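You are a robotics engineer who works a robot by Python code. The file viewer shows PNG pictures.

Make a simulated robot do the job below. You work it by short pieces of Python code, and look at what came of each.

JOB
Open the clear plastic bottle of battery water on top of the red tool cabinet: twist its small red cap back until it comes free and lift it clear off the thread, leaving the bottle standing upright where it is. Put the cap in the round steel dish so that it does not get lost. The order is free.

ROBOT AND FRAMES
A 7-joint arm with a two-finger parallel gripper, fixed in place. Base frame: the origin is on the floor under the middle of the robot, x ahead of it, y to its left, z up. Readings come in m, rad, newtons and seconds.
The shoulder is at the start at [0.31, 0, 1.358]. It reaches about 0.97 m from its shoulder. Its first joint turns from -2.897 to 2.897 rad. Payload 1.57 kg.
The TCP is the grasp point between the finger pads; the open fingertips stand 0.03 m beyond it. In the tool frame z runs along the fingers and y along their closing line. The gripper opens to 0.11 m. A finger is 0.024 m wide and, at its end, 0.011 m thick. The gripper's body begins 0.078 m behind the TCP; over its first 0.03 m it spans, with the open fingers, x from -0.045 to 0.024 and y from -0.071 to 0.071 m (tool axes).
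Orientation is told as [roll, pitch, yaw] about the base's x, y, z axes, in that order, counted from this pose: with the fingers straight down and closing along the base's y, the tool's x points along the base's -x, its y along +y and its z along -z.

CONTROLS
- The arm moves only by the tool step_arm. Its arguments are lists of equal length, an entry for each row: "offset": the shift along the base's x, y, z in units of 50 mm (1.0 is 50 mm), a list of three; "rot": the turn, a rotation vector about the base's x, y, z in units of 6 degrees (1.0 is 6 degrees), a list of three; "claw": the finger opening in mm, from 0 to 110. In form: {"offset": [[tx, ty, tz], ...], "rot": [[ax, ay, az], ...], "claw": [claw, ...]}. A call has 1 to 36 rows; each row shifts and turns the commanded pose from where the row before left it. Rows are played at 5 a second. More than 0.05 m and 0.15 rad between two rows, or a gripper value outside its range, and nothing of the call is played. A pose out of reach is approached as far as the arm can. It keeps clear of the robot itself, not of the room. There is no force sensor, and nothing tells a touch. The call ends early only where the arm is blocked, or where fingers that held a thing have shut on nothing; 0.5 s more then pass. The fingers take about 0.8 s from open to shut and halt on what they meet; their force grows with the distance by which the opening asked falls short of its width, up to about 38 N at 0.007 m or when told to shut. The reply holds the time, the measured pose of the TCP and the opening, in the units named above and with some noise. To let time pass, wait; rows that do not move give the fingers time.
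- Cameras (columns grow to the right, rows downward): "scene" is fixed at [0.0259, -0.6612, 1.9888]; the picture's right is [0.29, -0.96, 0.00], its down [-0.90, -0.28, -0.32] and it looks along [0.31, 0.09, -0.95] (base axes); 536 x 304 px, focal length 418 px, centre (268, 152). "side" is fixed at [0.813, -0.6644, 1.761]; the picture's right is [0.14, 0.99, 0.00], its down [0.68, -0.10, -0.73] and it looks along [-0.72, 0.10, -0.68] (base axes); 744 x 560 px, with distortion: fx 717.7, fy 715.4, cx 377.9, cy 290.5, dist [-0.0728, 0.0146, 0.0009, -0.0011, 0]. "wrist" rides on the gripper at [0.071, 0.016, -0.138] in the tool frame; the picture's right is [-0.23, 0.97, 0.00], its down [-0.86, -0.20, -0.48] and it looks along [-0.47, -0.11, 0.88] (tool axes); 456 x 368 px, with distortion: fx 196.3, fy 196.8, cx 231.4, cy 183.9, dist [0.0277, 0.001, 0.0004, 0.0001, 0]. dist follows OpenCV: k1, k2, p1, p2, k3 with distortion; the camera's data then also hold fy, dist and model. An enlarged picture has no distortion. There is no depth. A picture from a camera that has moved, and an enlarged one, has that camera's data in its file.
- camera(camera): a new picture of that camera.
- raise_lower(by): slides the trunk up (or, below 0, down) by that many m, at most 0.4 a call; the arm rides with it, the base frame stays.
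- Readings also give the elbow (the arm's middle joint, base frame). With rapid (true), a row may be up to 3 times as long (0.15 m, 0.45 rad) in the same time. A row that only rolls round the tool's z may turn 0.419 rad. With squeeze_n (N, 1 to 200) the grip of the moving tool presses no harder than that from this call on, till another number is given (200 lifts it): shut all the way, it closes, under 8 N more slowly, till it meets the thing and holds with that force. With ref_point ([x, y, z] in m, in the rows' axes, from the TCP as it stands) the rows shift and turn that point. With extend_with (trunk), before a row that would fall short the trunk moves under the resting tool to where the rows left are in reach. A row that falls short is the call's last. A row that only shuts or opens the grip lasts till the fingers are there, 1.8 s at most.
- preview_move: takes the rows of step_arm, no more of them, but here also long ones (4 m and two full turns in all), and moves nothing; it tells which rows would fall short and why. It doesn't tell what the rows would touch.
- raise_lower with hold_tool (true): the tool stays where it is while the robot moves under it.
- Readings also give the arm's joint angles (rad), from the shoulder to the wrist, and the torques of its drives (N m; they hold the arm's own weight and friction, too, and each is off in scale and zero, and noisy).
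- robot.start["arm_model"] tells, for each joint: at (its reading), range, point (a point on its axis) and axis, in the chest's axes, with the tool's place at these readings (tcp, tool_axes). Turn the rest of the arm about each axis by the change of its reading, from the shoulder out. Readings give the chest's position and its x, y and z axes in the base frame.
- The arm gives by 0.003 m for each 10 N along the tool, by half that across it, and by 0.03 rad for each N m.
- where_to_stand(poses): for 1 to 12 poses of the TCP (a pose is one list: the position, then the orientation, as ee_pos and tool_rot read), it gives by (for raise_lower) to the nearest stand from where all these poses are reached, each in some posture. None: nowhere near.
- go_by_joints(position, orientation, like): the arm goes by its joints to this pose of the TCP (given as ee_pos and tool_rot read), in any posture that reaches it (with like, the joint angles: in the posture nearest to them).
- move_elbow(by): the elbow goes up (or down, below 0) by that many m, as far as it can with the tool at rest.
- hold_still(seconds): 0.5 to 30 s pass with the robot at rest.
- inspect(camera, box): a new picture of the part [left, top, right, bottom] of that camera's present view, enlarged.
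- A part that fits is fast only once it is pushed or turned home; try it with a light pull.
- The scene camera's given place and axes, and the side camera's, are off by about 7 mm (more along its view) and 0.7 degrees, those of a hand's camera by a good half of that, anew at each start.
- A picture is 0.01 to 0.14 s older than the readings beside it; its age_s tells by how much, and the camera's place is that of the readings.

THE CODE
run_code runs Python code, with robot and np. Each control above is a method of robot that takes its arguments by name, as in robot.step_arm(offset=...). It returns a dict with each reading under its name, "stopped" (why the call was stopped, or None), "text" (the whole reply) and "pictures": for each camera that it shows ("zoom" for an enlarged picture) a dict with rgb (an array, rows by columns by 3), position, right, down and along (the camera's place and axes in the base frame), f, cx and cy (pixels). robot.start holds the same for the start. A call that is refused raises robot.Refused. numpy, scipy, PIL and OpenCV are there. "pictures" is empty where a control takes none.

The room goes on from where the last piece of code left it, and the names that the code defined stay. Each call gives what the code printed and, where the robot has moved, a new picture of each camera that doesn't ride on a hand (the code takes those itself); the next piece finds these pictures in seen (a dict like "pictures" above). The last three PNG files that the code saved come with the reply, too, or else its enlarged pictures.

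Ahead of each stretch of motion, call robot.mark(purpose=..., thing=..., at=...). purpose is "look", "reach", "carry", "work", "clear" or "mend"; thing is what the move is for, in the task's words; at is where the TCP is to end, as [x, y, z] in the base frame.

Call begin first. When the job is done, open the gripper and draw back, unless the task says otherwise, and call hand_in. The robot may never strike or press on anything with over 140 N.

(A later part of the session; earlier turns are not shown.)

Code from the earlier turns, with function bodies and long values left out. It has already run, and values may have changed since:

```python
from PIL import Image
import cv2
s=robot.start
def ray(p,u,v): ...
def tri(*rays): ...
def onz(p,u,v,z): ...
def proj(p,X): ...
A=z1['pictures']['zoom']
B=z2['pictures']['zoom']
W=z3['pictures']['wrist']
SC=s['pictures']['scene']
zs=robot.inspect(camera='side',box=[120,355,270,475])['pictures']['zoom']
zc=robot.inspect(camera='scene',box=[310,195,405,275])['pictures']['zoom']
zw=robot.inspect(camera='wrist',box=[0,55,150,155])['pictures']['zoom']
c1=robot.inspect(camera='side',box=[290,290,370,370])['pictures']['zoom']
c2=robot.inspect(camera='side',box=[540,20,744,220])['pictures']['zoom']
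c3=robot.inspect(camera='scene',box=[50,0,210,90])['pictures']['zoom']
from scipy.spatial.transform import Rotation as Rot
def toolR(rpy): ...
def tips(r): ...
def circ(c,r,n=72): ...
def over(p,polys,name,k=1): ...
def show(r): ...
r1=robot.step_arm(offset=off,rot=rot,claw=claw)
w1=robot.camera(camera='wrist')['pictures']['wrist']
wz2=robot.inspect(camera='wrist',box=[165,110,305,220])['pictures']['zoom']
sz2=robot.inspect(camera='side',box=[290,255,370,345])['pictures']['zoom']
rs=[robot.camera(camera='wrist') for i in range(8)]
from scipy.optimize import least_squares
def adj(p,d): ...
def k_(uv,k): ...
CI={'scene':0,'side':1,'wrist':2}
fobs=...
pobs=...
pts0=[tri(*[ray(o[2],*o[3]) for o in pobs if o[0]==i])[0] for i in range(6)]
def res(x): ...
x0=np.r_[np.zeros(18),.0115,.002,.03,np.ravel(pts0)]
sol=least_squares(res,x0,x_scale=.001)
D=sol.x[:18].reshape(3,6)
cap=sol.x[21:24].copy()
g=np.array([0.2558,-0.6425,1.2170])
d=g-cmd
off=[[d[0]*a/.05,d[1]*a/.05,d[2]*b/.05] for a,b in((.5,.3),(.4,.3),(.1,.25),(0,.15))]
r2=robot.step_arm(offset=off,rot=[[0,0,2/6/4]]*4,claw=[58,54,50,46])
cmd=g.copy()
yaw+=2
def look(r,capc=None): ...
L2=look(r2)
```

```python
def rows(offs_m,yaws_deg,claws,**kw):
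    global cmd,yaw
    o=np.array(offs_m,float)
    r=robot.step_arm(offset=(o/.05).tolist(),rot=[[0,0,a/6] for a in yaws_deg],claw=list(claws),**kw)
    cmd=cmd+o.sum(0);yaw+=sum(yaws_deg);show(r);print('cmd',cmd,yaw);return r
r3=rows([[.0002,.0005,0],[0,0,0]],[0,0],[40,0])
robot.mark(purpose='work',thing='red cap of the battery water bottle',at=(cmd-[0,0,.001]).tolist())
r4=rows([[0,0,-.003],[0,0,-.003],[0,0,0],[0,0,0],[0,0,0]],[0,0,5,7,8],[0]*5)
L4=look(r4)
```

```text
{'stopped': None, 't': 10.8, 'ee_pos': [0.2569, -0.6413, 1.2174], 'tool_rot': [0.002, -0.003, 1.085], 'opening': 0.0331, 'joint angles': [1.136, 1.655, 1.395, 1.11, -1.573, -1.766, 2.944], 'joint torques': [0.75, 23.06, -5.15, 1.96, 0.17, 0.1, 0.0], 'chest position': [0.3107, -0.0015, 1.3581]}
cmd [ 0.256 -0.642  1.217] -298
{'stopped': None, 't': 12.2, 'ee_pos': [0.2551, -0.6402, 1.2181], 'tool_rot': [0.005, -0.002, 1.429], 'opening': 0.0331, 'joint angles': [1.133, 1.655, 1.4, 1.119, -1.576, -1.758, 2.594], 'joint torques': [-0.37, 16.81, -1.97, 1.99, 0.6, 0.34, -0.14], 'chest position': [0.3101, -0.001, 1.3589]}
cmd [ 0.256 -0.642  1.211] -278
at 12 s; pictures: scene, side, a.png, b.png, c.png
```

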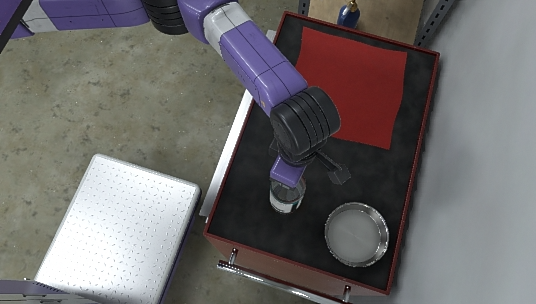

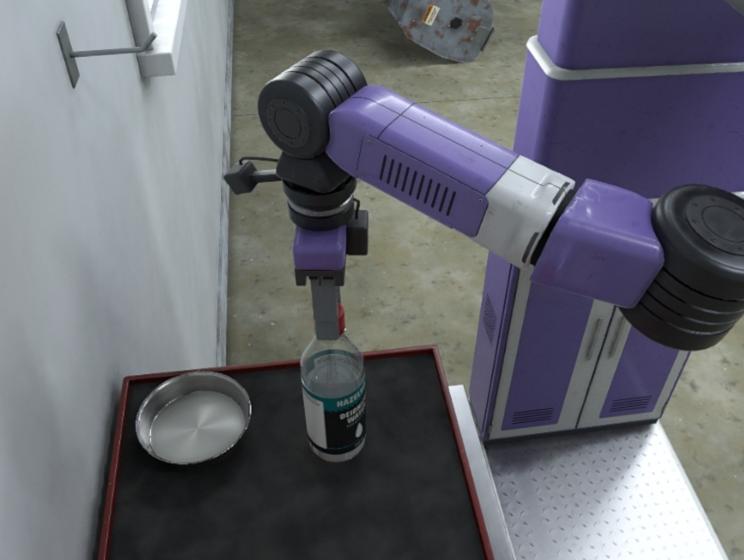

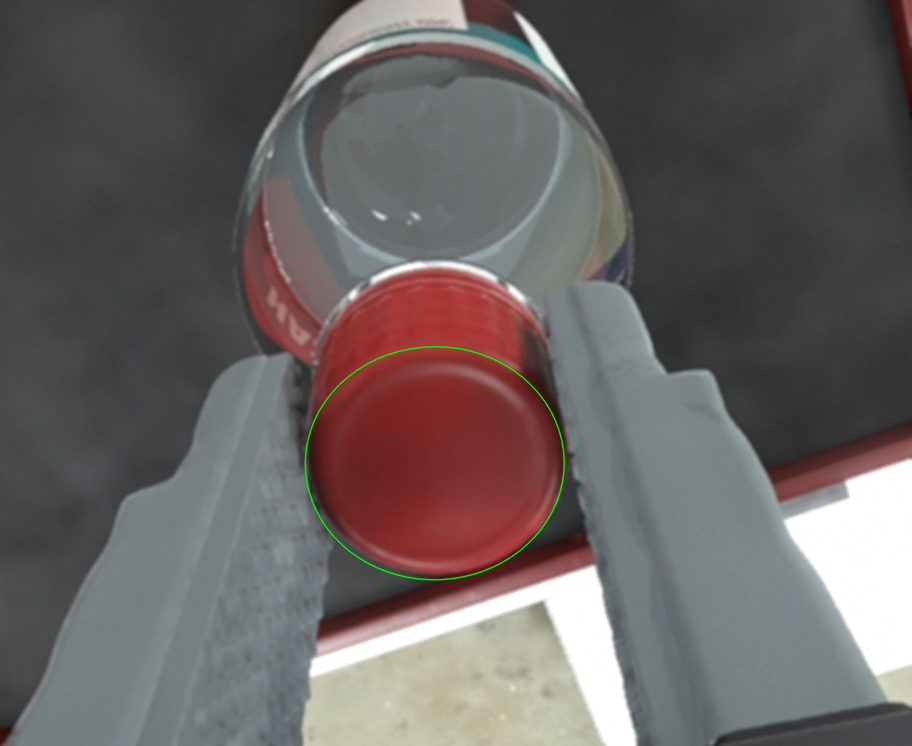

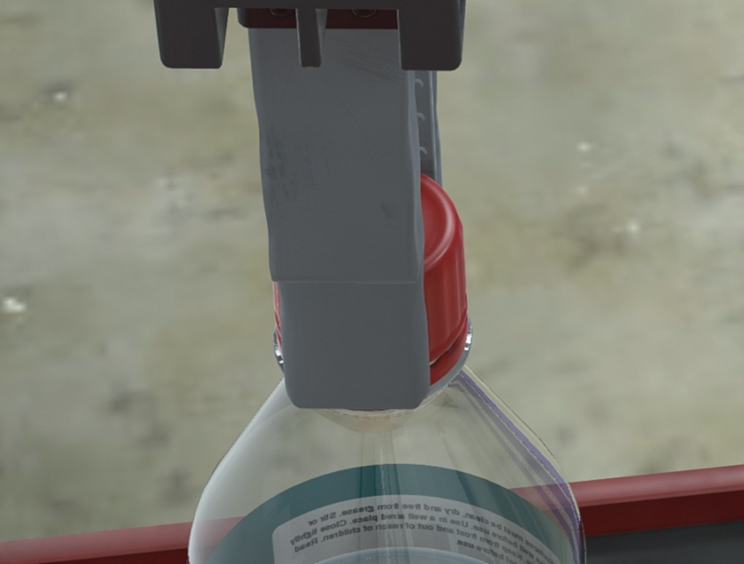

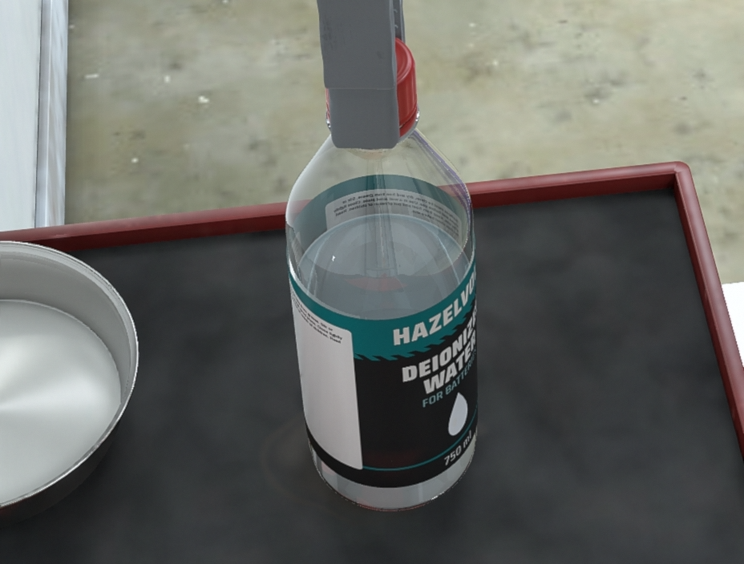

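```python
a=L2[2]['rgb'][400:530,285:495];b=L4[2]['rgb'][400:530,285:495]
im=np.vstack([cv2.resize(x,None,fx=4,fy=4,interpolation=cv2.INTER_CUBIC) for x in(a,b)])
Image.fromarray(np.clip(im*1.8,0,255).astype(np.uint8)).save('a.png')
B4=robot.inspect(camera='scene',box=[250,150,330,225])['pictures']['zoom']
im=np.vstack([cv2.resize(x['rgb'][150:275,170:350],None,fx=4,fy=4,interpolation=cv2.INTER_CUBIC) for x in(B,B4)])
Image.fromarray(np.clip(im*1.5,0,255).astype(np.uint8)).save('b.png')
am=s['arm_model']
def fk(q):
    T=np.eye(4);ax=[];pt=[]
    for i in range(7):
        a=np.array(am['axis'][i]);p=np.array(am['point'][i])
        ax.append(T[:3,:3]@a);pt.append(T[:3,:3]@p+T[:3,3])
        R=Rot.from_rotvec(a/np.linalg.norm(a)*(q[i]-am['at'][i])).as_matrix()
        M=np.eye(4);M[:3,:3]=R;M[:3,3]=p-R@p;T=T@M
    tcp=T[:3,:3]@np.array(am['tcp'])+T[:3,3]
    J=np.array([np.r_[np.cross(a,tcp-p),a] for a,p in zip(ax,pt)]).T
    return tcp,J
def wrench(r,ref):
    J=fk(r['joint angles'])[1];dt=np.array(r['joint torques'])-np.array(ref['joint torques'])
    w=1/np.array([.6,.6,.4,.4,.1,.1,.04])
    return np.linalg.lstsq(J.T*w[:,None],dt*w,rcond=None)[0]
print(fk(r4['joint angles'])[1]);print(wrench(r4,r2),wrench(r4,r3),wrench(r3,r2))
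```

```text
[[-0.6406  0.0592  0.1807 -0.2495  0.1843 -0.1545 -0.0001]
 [ 0.0559 -0.1268  0.0544  0.1584 -0.1518 -0.1875  0.0001]
 [-0.0003  0.5567 -0.321   0.0063 -0.0006  0.0009  0.    ]
 [ 0.0004 -0.9057  0.4224 -0.1184 -0.624  -0.7717 -0.0041]
 [-0.0005 -0.4239 -0.9024 -0.1477 -0.7582  0.6359 -0.0007]
 [-1.     -0.0002  0.0848 -0.9819  0.1893  0.0027 -1.    ]]
[  1.8143   5.3382 -12.5035  -1.5062   0.2026   0.1763] [  1.9751   3.9465 -11.8589  -1.406    0.3497   0.1457] [-0.1594  1.4171 -0.6534 -0.105  -0.1455  0.0301]
at 12 s; pictures: a.png, b.png
```

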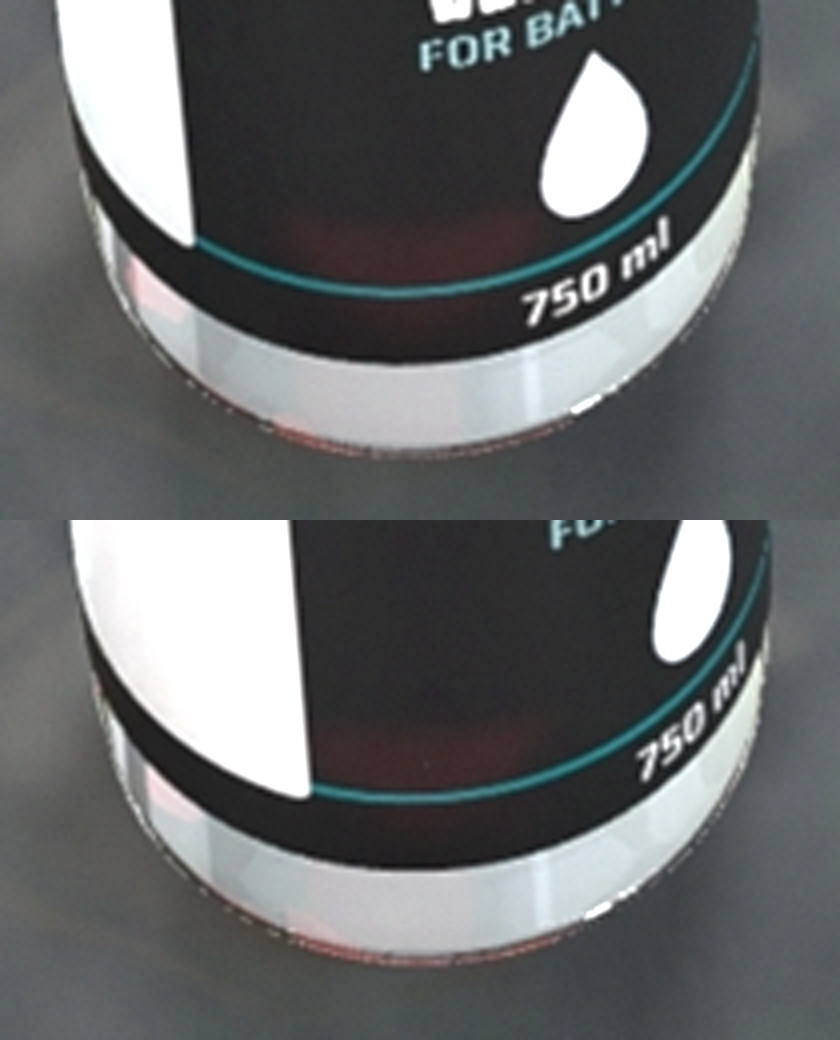

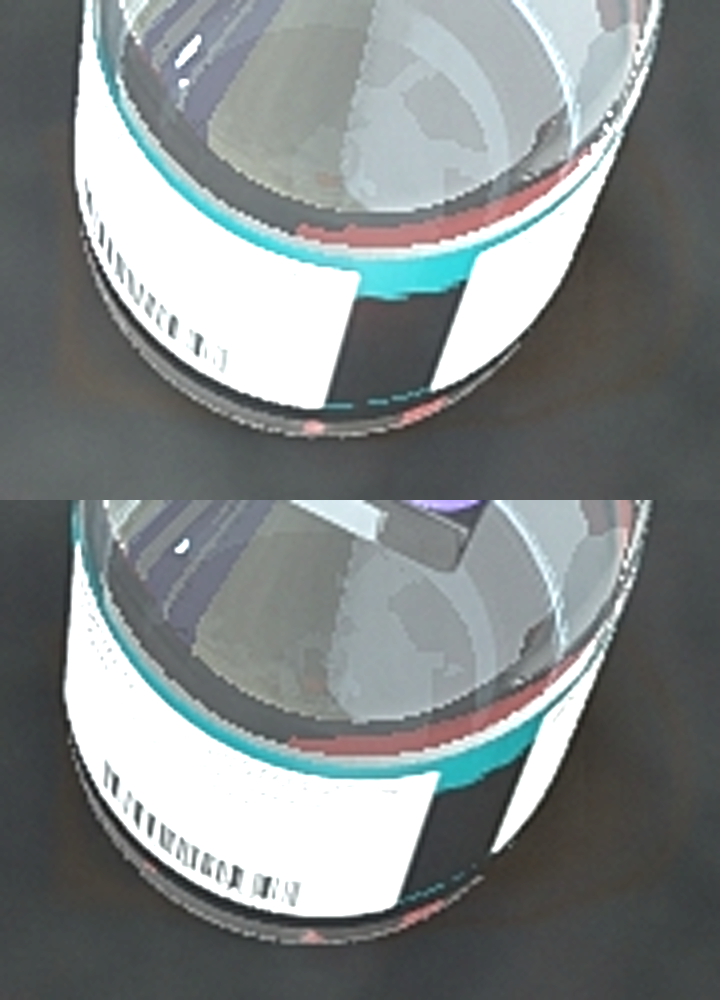

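```python
robot.mark(purpose='work',thing='red cap of the battery water bottle',at=[0.255,-0.641,1.217])
r5=rows([[0,0,-.004]]*3,[0]*3,[0]*3)
print(wrench(r5,r2))
L5=look(r5)
```

```text
{'stopped': None, 't': 12.9, 'ee_pos': [0.255, -0.6401, 1.218], 'tool_rot': [0.005, 0.001, 1.431], 'opening': 0.0331, 'joint angles': [1.134, 1.649, 1.398, 1.119, -1.569, -1.758, 2.594], 'joint torques': [0.47, 2.61, 5.09, 2.24, 0.5, 0.76, -0.09], 'chest position': [0.3095, 0.0, 1.359]}
cmd [ 0.256 -0.642  1.199] -278
[  0.829    6.2814 -37.3171  -2.0025   0.3497   0.1266]
at 13 s; pictures: scene, side, a.png, b.png, c.png
```

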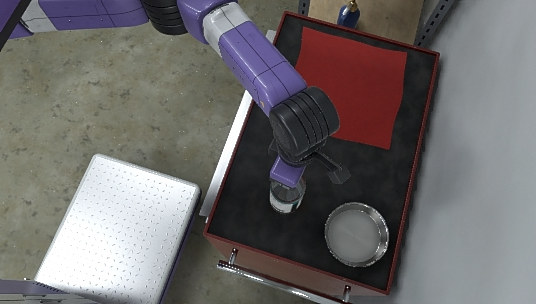

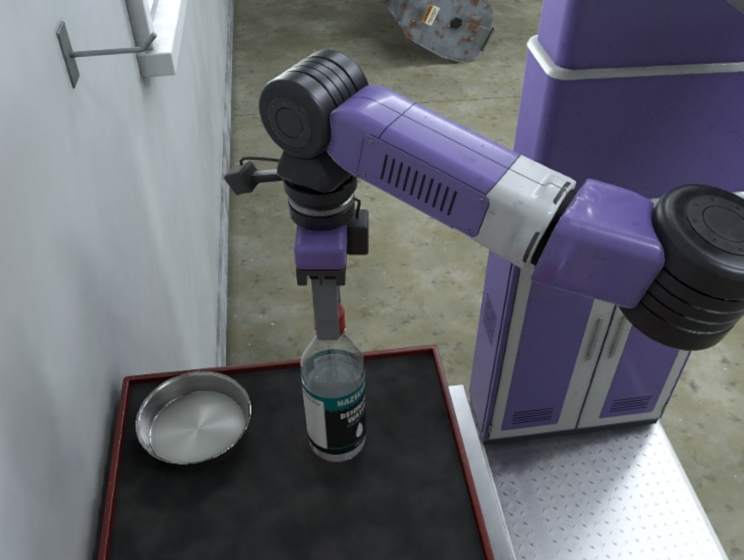

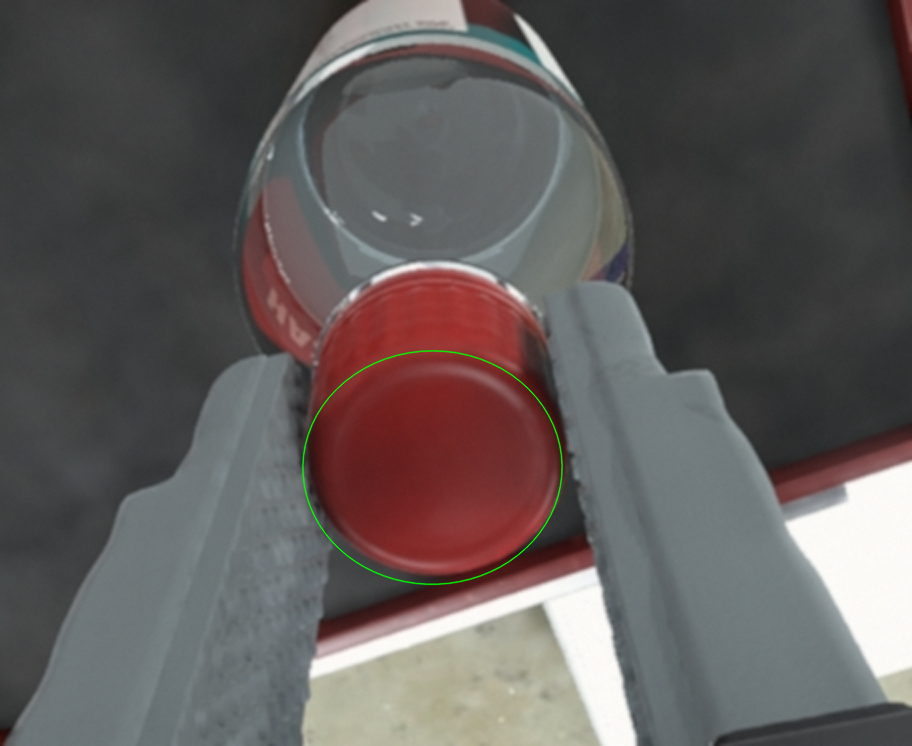

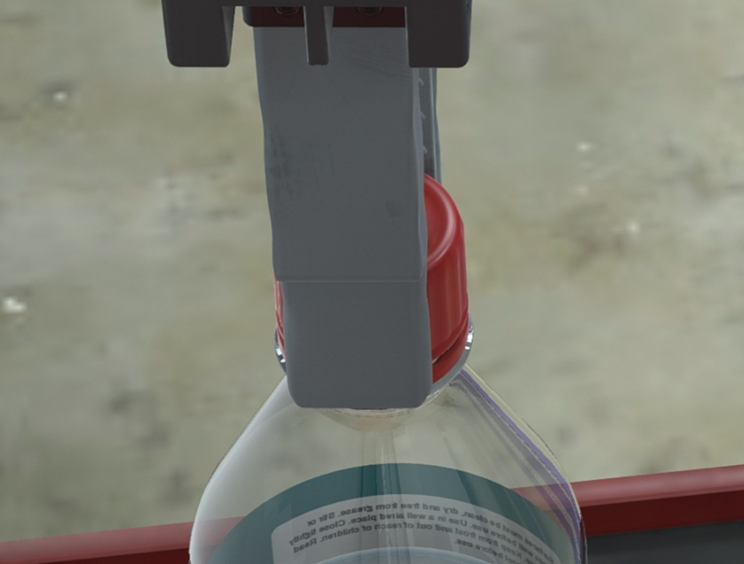

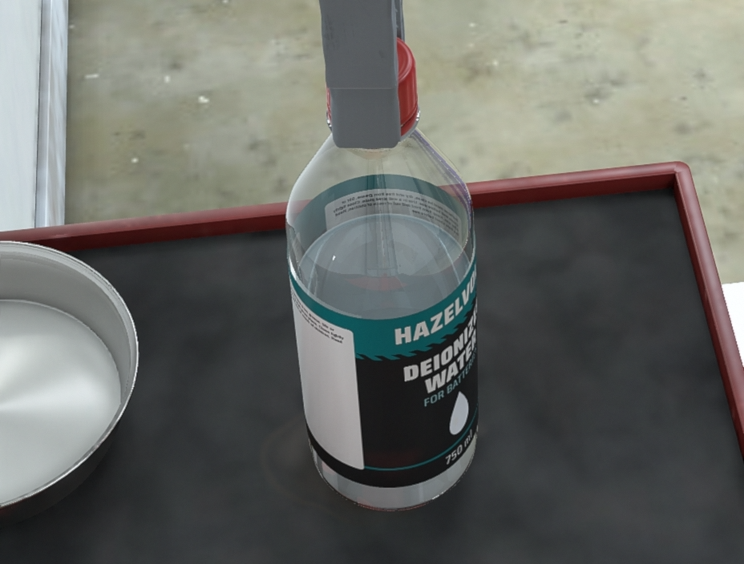

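```python
robot.mark(purpose='work',thing='red cap of the battery water bottle',at=[0.255,-0.641,1.218])
r6=rows([[0,0,0]]*2,[4,4],[0]*2)
print(wrench(r6,r2))
L6=look(r6)
```

```text
{'stopped': None, 't': 13.7, 'ee_pos': [0.2537, -0.6408, 1.2164], 'tool_rot': [0.004, 0.002, 1.561], 'opening': 0.0331, 'joint angles': [1.136, 1.648, 1.391, 1.117, -1.562, -1.763, 2.463], 'joint torques': [-0.64, 3.51, 5.35, 1.14, 0.87, 1.17, -0.31], 'chest position': [0.3094, 0.0, 1.3586]}
cmd [ 0.256 -0.642  1.199] -270
[  1.7724   2.8808 -36.9935  -1.7291   0.5353   0.3415]
at 14 s; pictures: scene, side, a.png, b.png, c.png
```

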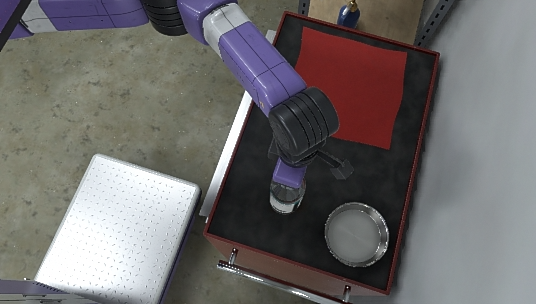

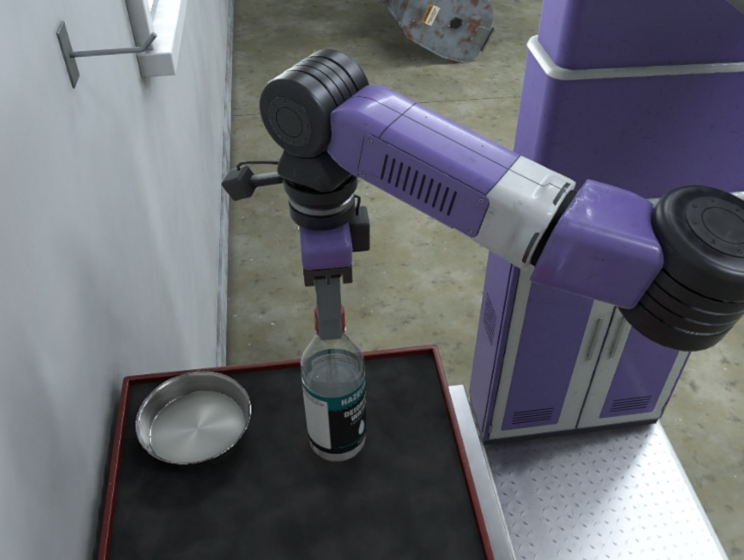

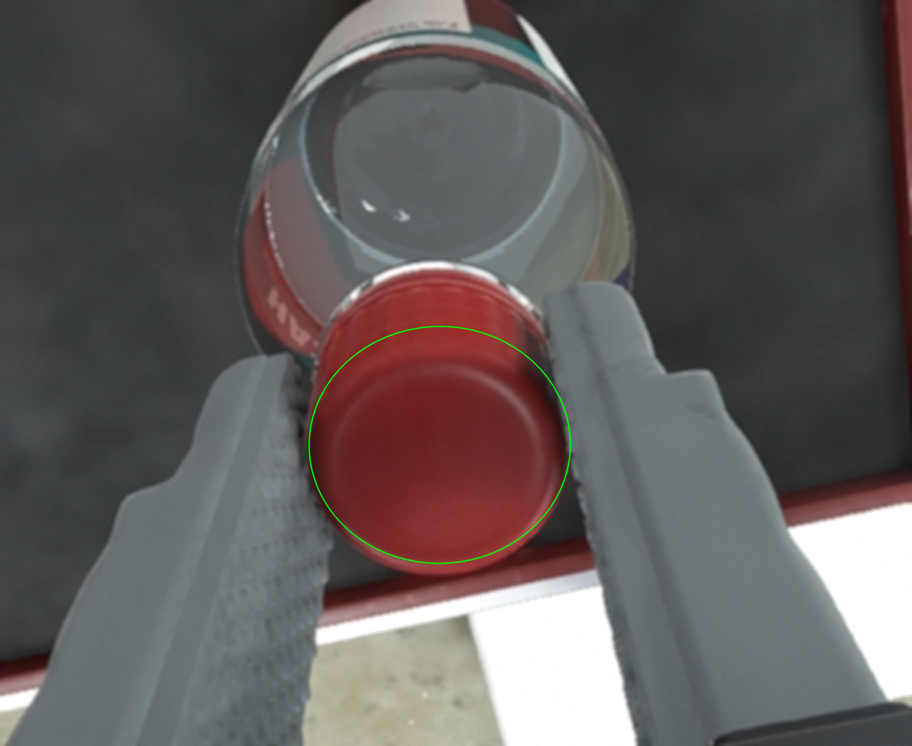

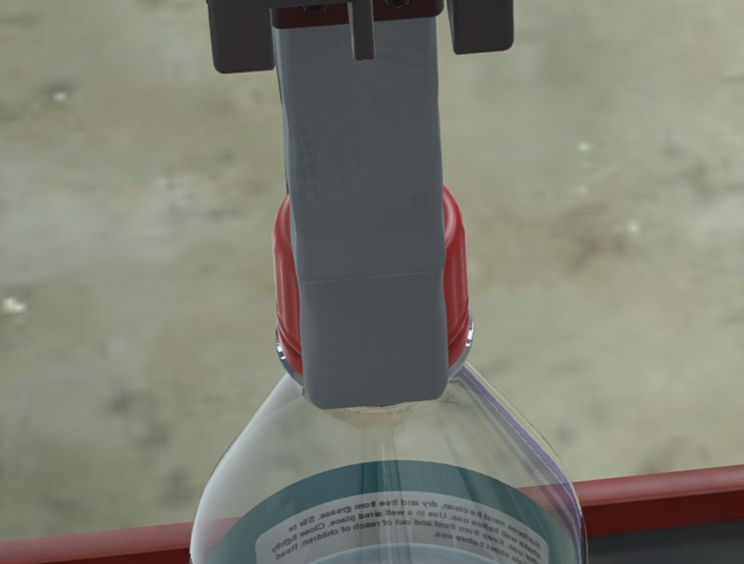

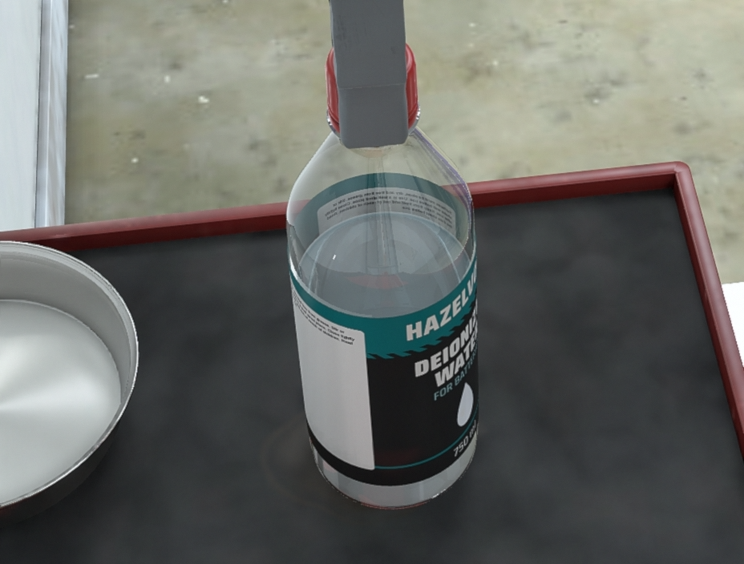

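```python
robot.mark(purpose='work',thing='red cap of the battery water bottle',at=[0.254,-0.641,1.217])
r7=rows([[-.0004,0,-.004],[-.0003,0,-.003],[-.0003,0,-.003]],[0]*3,[0]*3)
print(wrench(r7,r2))
r8=r7
if r7['ee_pos'][2]>1.2145:
    r8=rows([[0,0,0]]*2,[4,4],[0]*2)
    print(wrench(r8,r2))
L8=look(r8)
```

```text
{'stopped': None, 't': 14.4, 'ee_pos': [0.2534, -0.6407, 1.2163], 'tool_rot': [0.0, 0.009, 1.565], 'opening': 0.0331, 'joint angles': [1.136, 1.644, 1.389, 1.122, -1.553, -1.761, 2.454], 'joint torques': [1.87, -6.85, 9.92, 2.2, 0.1, 1.43, -0.22], 'chest position': [0.3108, 0.001, 1.3596]}
cmd [ 0.255 -0.642  1.189] -270
[ -1.6424   4.8729 -54.1916  -2.0018   0.4682   0.2449]
{'stopped': None, 't': 15.1, 'ee_pos': [0.2539, -0.6411, 1.2162], 'tool_rot': [0.003, 0.013, 1.698], 'opening': 0.0331, 'joint angles': [1.133, 1.639, 1.382, 1.133, -1.545, -1.761, 2.32], 'joint torques': [1.33, -5.51, 8.88, 1.79, -0.33, 1.14, -0.39], 'chest position': [0.3109, 0.0008, 1.3593]}
cmd [ 0.255 -0.642  1.189] -262
[ -0.9676   5.3404 -50.862   -1.6394   0.8318   0.4099]
at 15 s; pictures: scene, side, a.png, b.png, c.png
```

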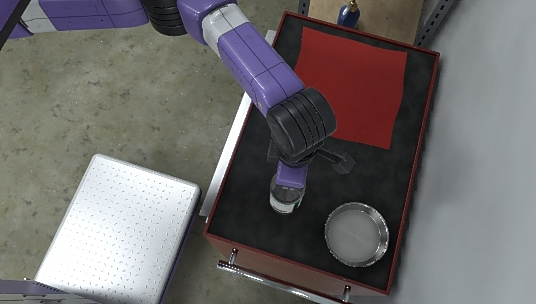

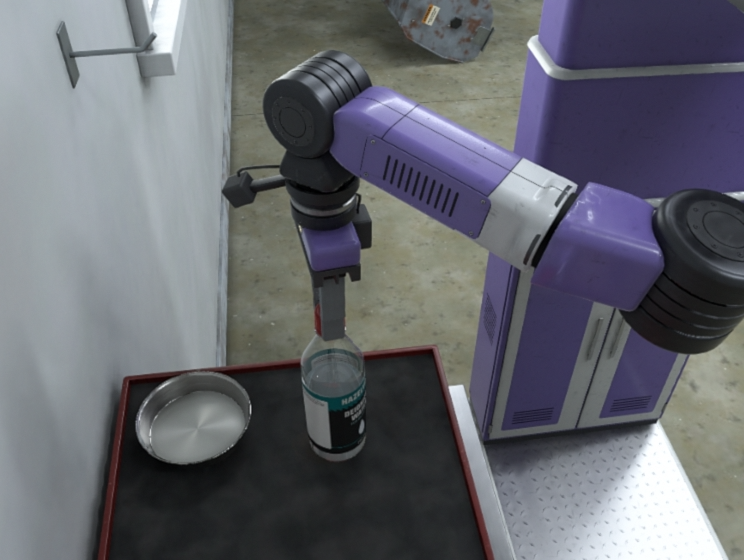

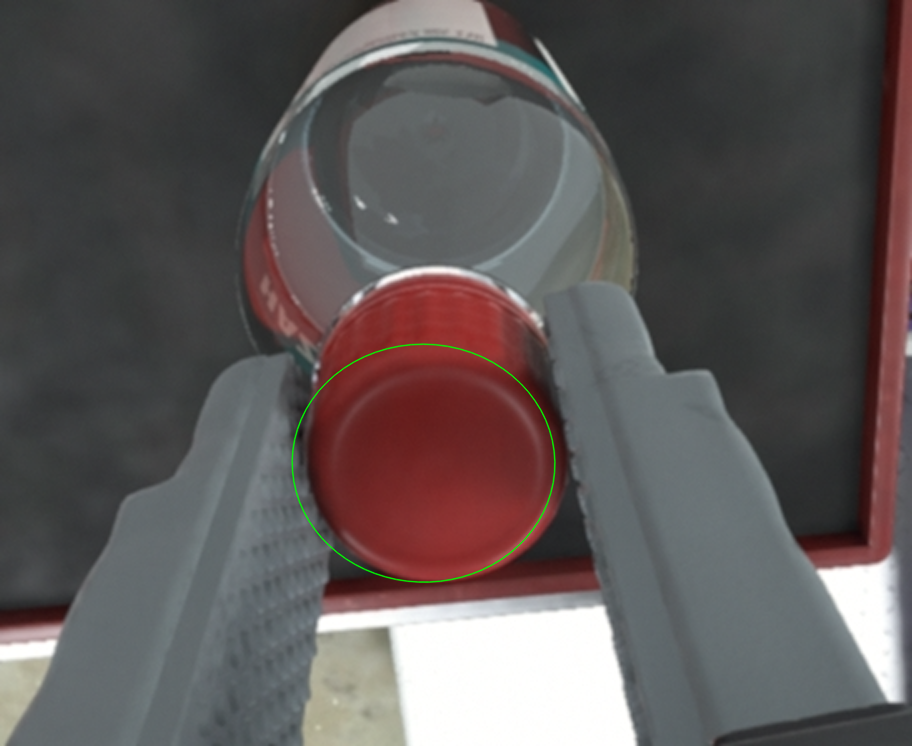

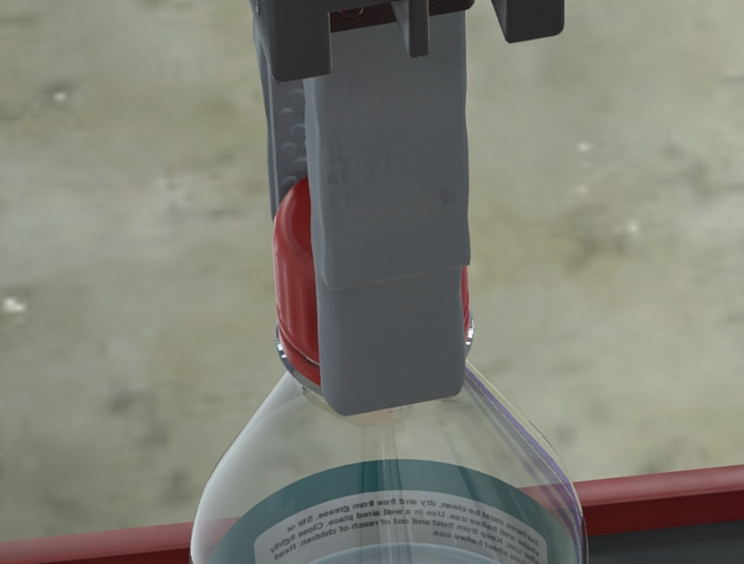

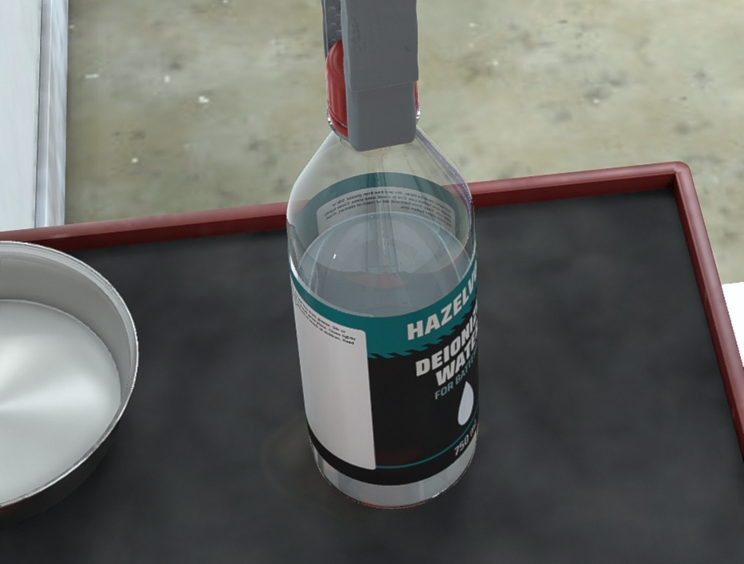

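```python
def strip(L):
    x=L[0]['rgb'][120:215,145:290].astype(float)
    x=cv2.resize(x,None,fx=6,fy=4,interpolation=cv2.INTER_CUBIC)[...,0]
    y=x-cv2.GaussianBlur(x,(0,0),25)
    return np.clip(128+y*9,0,255).astype(np.uint8)
Image.fromarray(np.vstack([strip(L) for L in(L5,L6,L8)])).save('a.png')
```

```text
at 15 s; pictures: a.png
```

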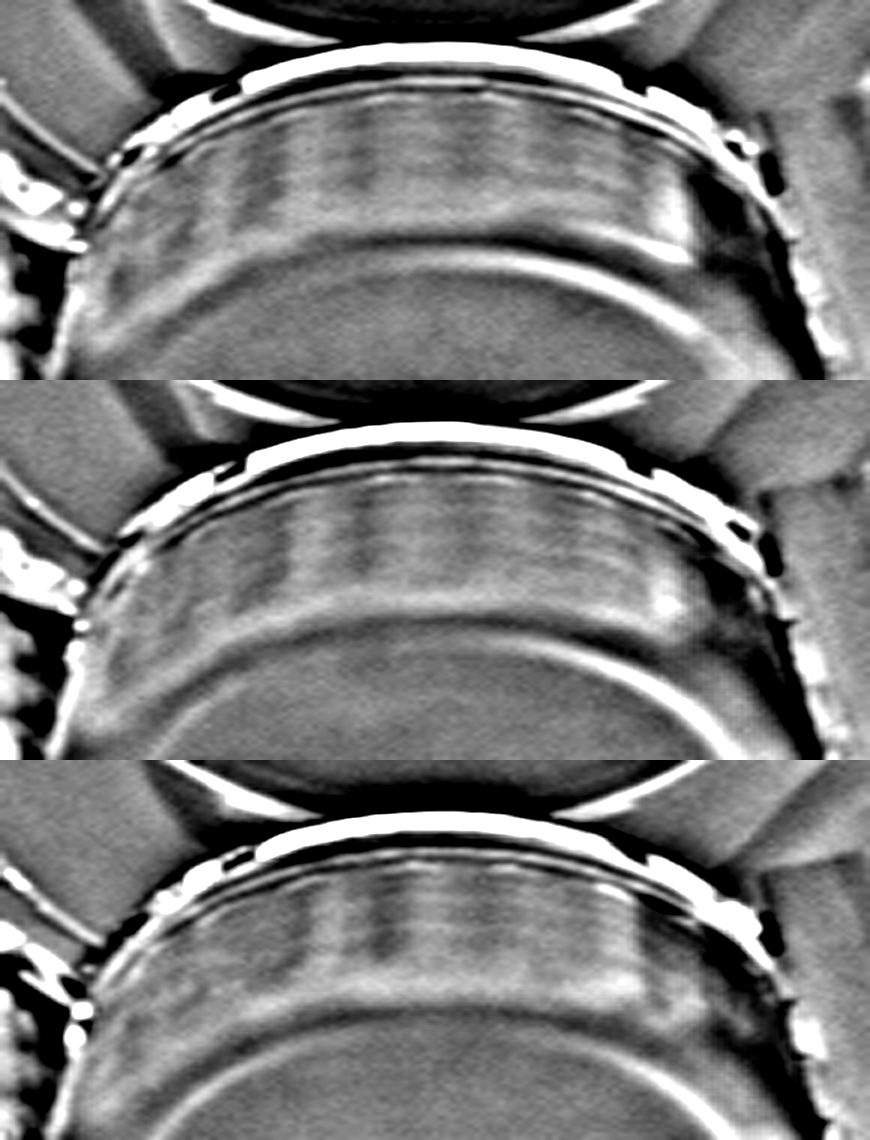

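```python
robot.mark(purpose='work',thing='red cap of the battery water bottle',at=[0.254,-0.641,1.216])
r9=rows([[0,0,0]]*2,[6,6],[0]*2)
print(wrench(r9,r2))
L9=look(r9)
Image.fromarray(np.vstack([strip(L) for L in(L6,L8,L9)])).save('b.png')
```

```text
{'stopped': None, 't': 16.0, 'ee_pos': [0.2542, -0.641, 1.2162], 'tool_rot': [0.006, 0.013, 1.916], 'opening': 0.033, 'joint angles': [1.129, 1.649, 1.396, 1.133, -1.56, -1.752, 2.1], 'joint torques': [1.65, -5.63, 9.37, 2.12, -0.36, 1.13, -0.25], 'chest position': [0.3091, 0.0008, 1.3579]}
cmd [ 0.255 -0.642  1.189] -250
[ -1.4512   4.2743 -51.4615  -1.3858   0.692    0.2712]
at 16 s; pictures: scene, side, a.png, c.png, b.png
```

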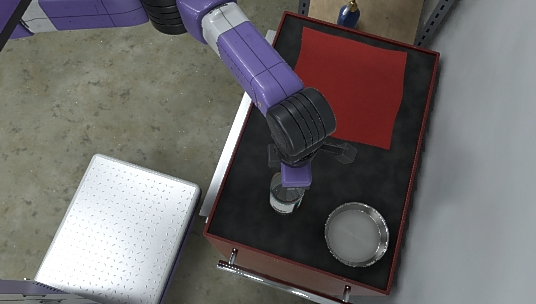

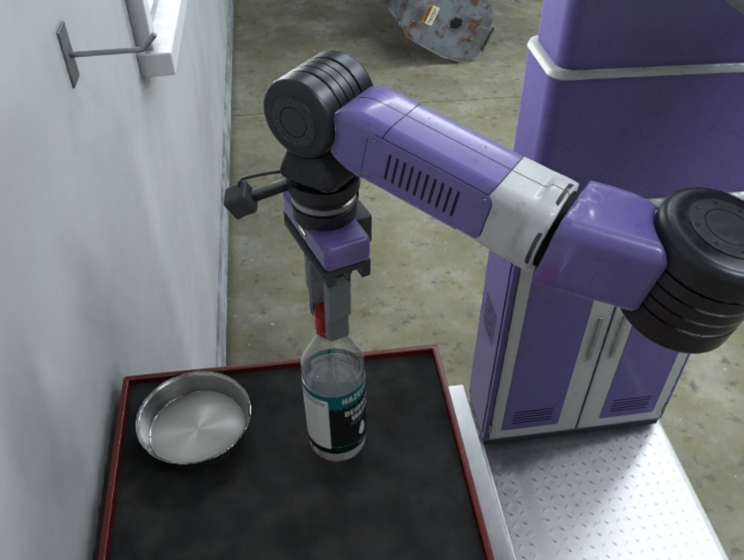

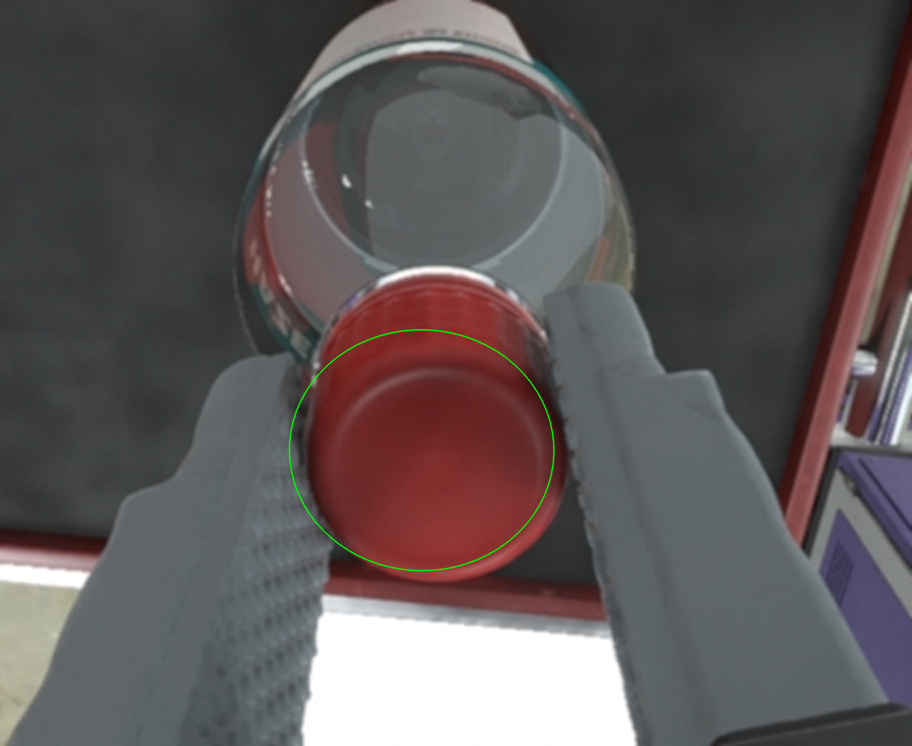

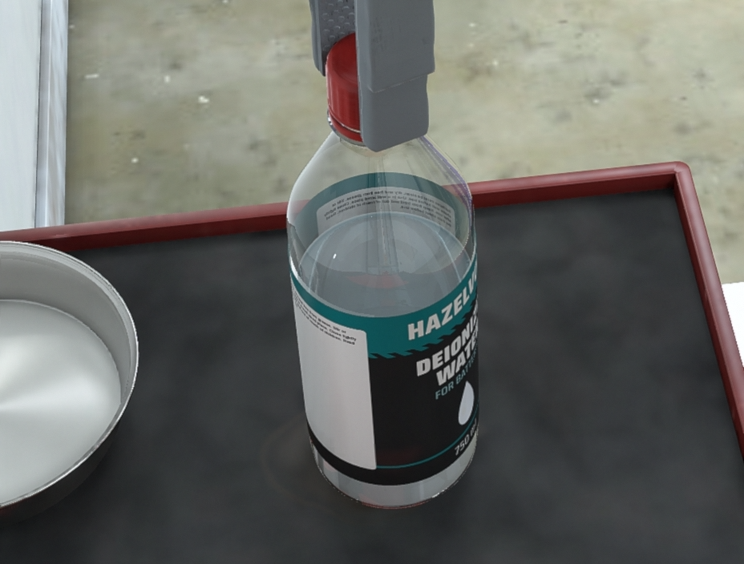

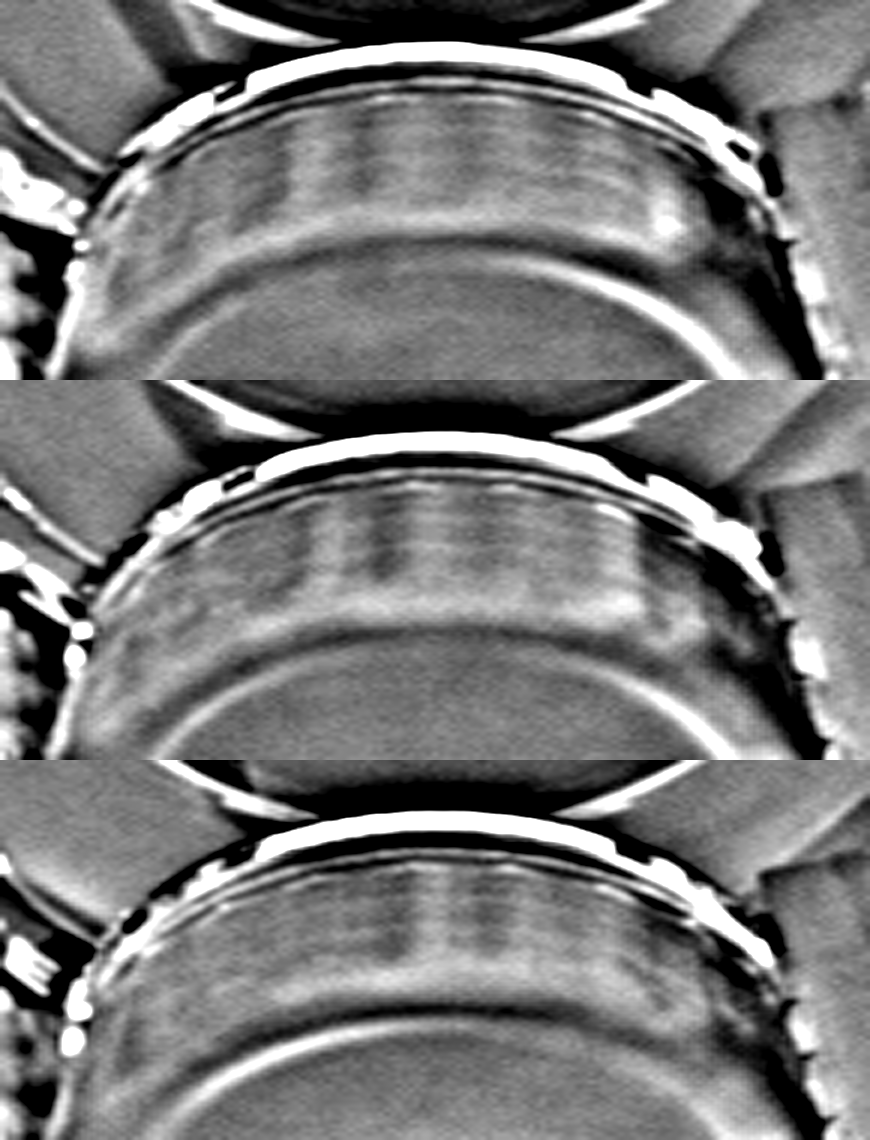

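```python
def cyl_angle(p,u,v,c,R):
    o,d=ray(p,u,v);oo=o[:2]-c;dd=d[:2]
    a=dd@dd;b=2*oo@dd;cc=oo@oo-R*R;t=(-b-np.sqrt(b*b-4*a*cc))/(2*a);X=o+t*d
    return np.degrees(np.arctan2(X[1]-c[1],X[0]-c[0])),X[2]
def unwrap(p,c,R,zs_=(0.985,1.09)):
    th=np.radians(np.arange(-70,70,.2));z=np.arange(zs_[1],zs_[0],-.0003)
    T,Z=np.meshgrid(th,z);X=np.stack([c[0]+R*np.cos(T),c[1]+R*np.sin(T),Z],-1).reshape(-1,3)
    q=proj(p,X).reshape(*T.shape,2).astype(np.float32)
    return cv2.remap(p['rgb'],q[...,0],q[...,1],cv2.INTER_CUBIC)
Aa=adj(A,D[1]);Na=adj(L9[2],D[1]);cn=cap[:2]+[-.002,.0018]
Rb=.0388
over(Aa,[circ([*cap[:2],z],Rb) for z in(0.98,1.085,1.13)],'a.png')
over(Na,[circ([*cn,z],Rb) for z in(0.98,1.085,1.13)],'b.png')
u0=unwrap(Aa,cap[:2],Rb);u1=unwrap(Na,cn,Rb)
Image.fromarray(np.vstack([u0,u1])).save('c.png')
def edge(u):
    g_=u[150:250].astype(float).mean((0,2));return -70+.2*(np.argmin(np.diff(g_[:400]))+.5)
print(edge(u0),edge(u1),edge(u1)-edge(u0))
```

```text
-43.5 -15.899999999999999 27.6
at 16 s; pictures: a.png, b.png, c.png
```

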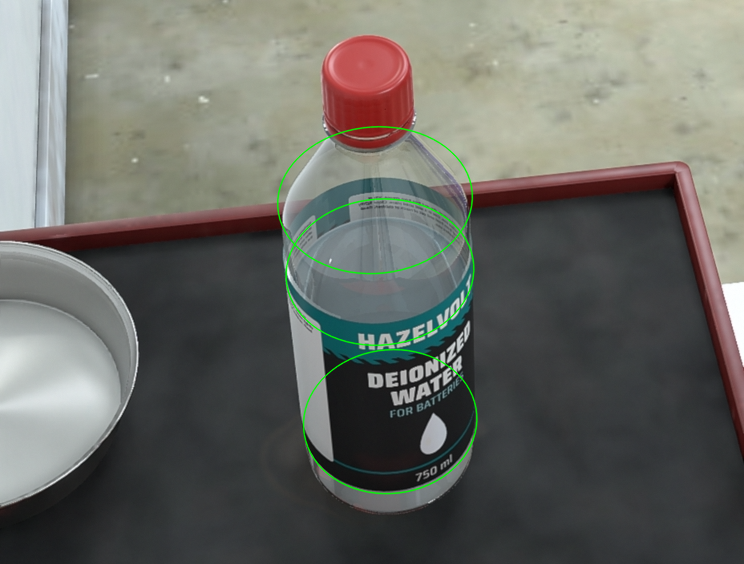

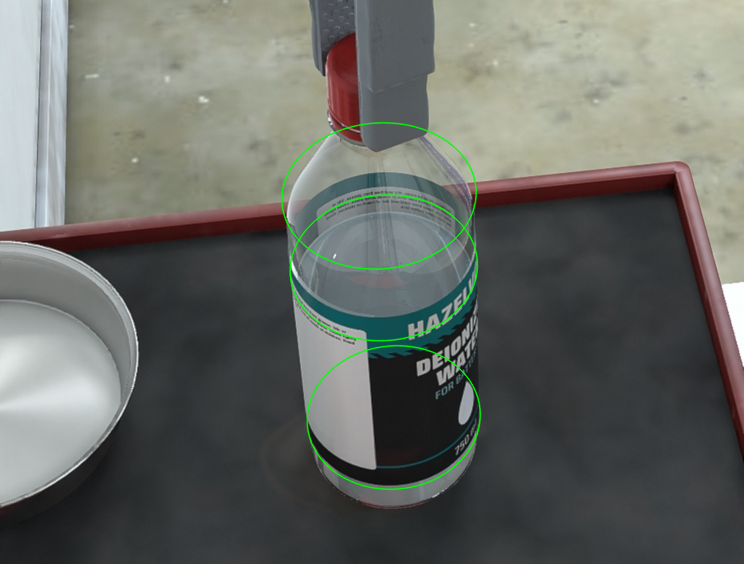

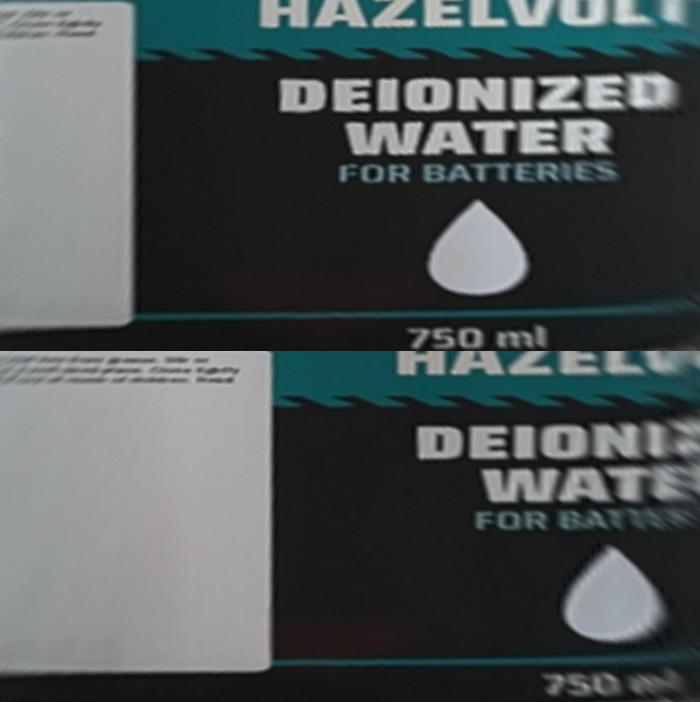

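```python
robot.mark(purpose='work',thing='red cap of the battery water bottle',at=[0.254,-0.641,1.217])
r10=rows([[0,0,0],[0,0,.001],[-.0002,.0002,.002],[-.0002,.0002,.003],[-.0002,.0002,.003]],[8]*5,[0]*5)
print(wrench(r10,r2))
L10=look(r10)
def bang(L): return edge(unwrap(adj(L[2],D[1]),cn,Rb))-edge(u0)
print(bang(L10))
```

```text
{'stopped': None, 't': 17.3, 'ee_pos': [0.2542, -0.6406, 1.2167], 'tool_rot': [0.004, 0.012, 2.616], 'opening': 0.033, 'joint angles': [1.134, 1.642, 1.388, 1.133, -1.545, -1.766, 1.396], 'joint torques': [1.57, 2.97, 4.25, 2.41, -0.45, 1.38, -0.1], 'chest position': [0.3094, -0.0005, 1.36]}
cmd [ 0.2544 -0.6414  1.198 ] -210
[ -0.9662   5.7591 -36.3914  -1.806    0.9224   0.1035]
27.800000000000004
at 17 s; pictures: scene, side, a.png, b.png, c.png
```

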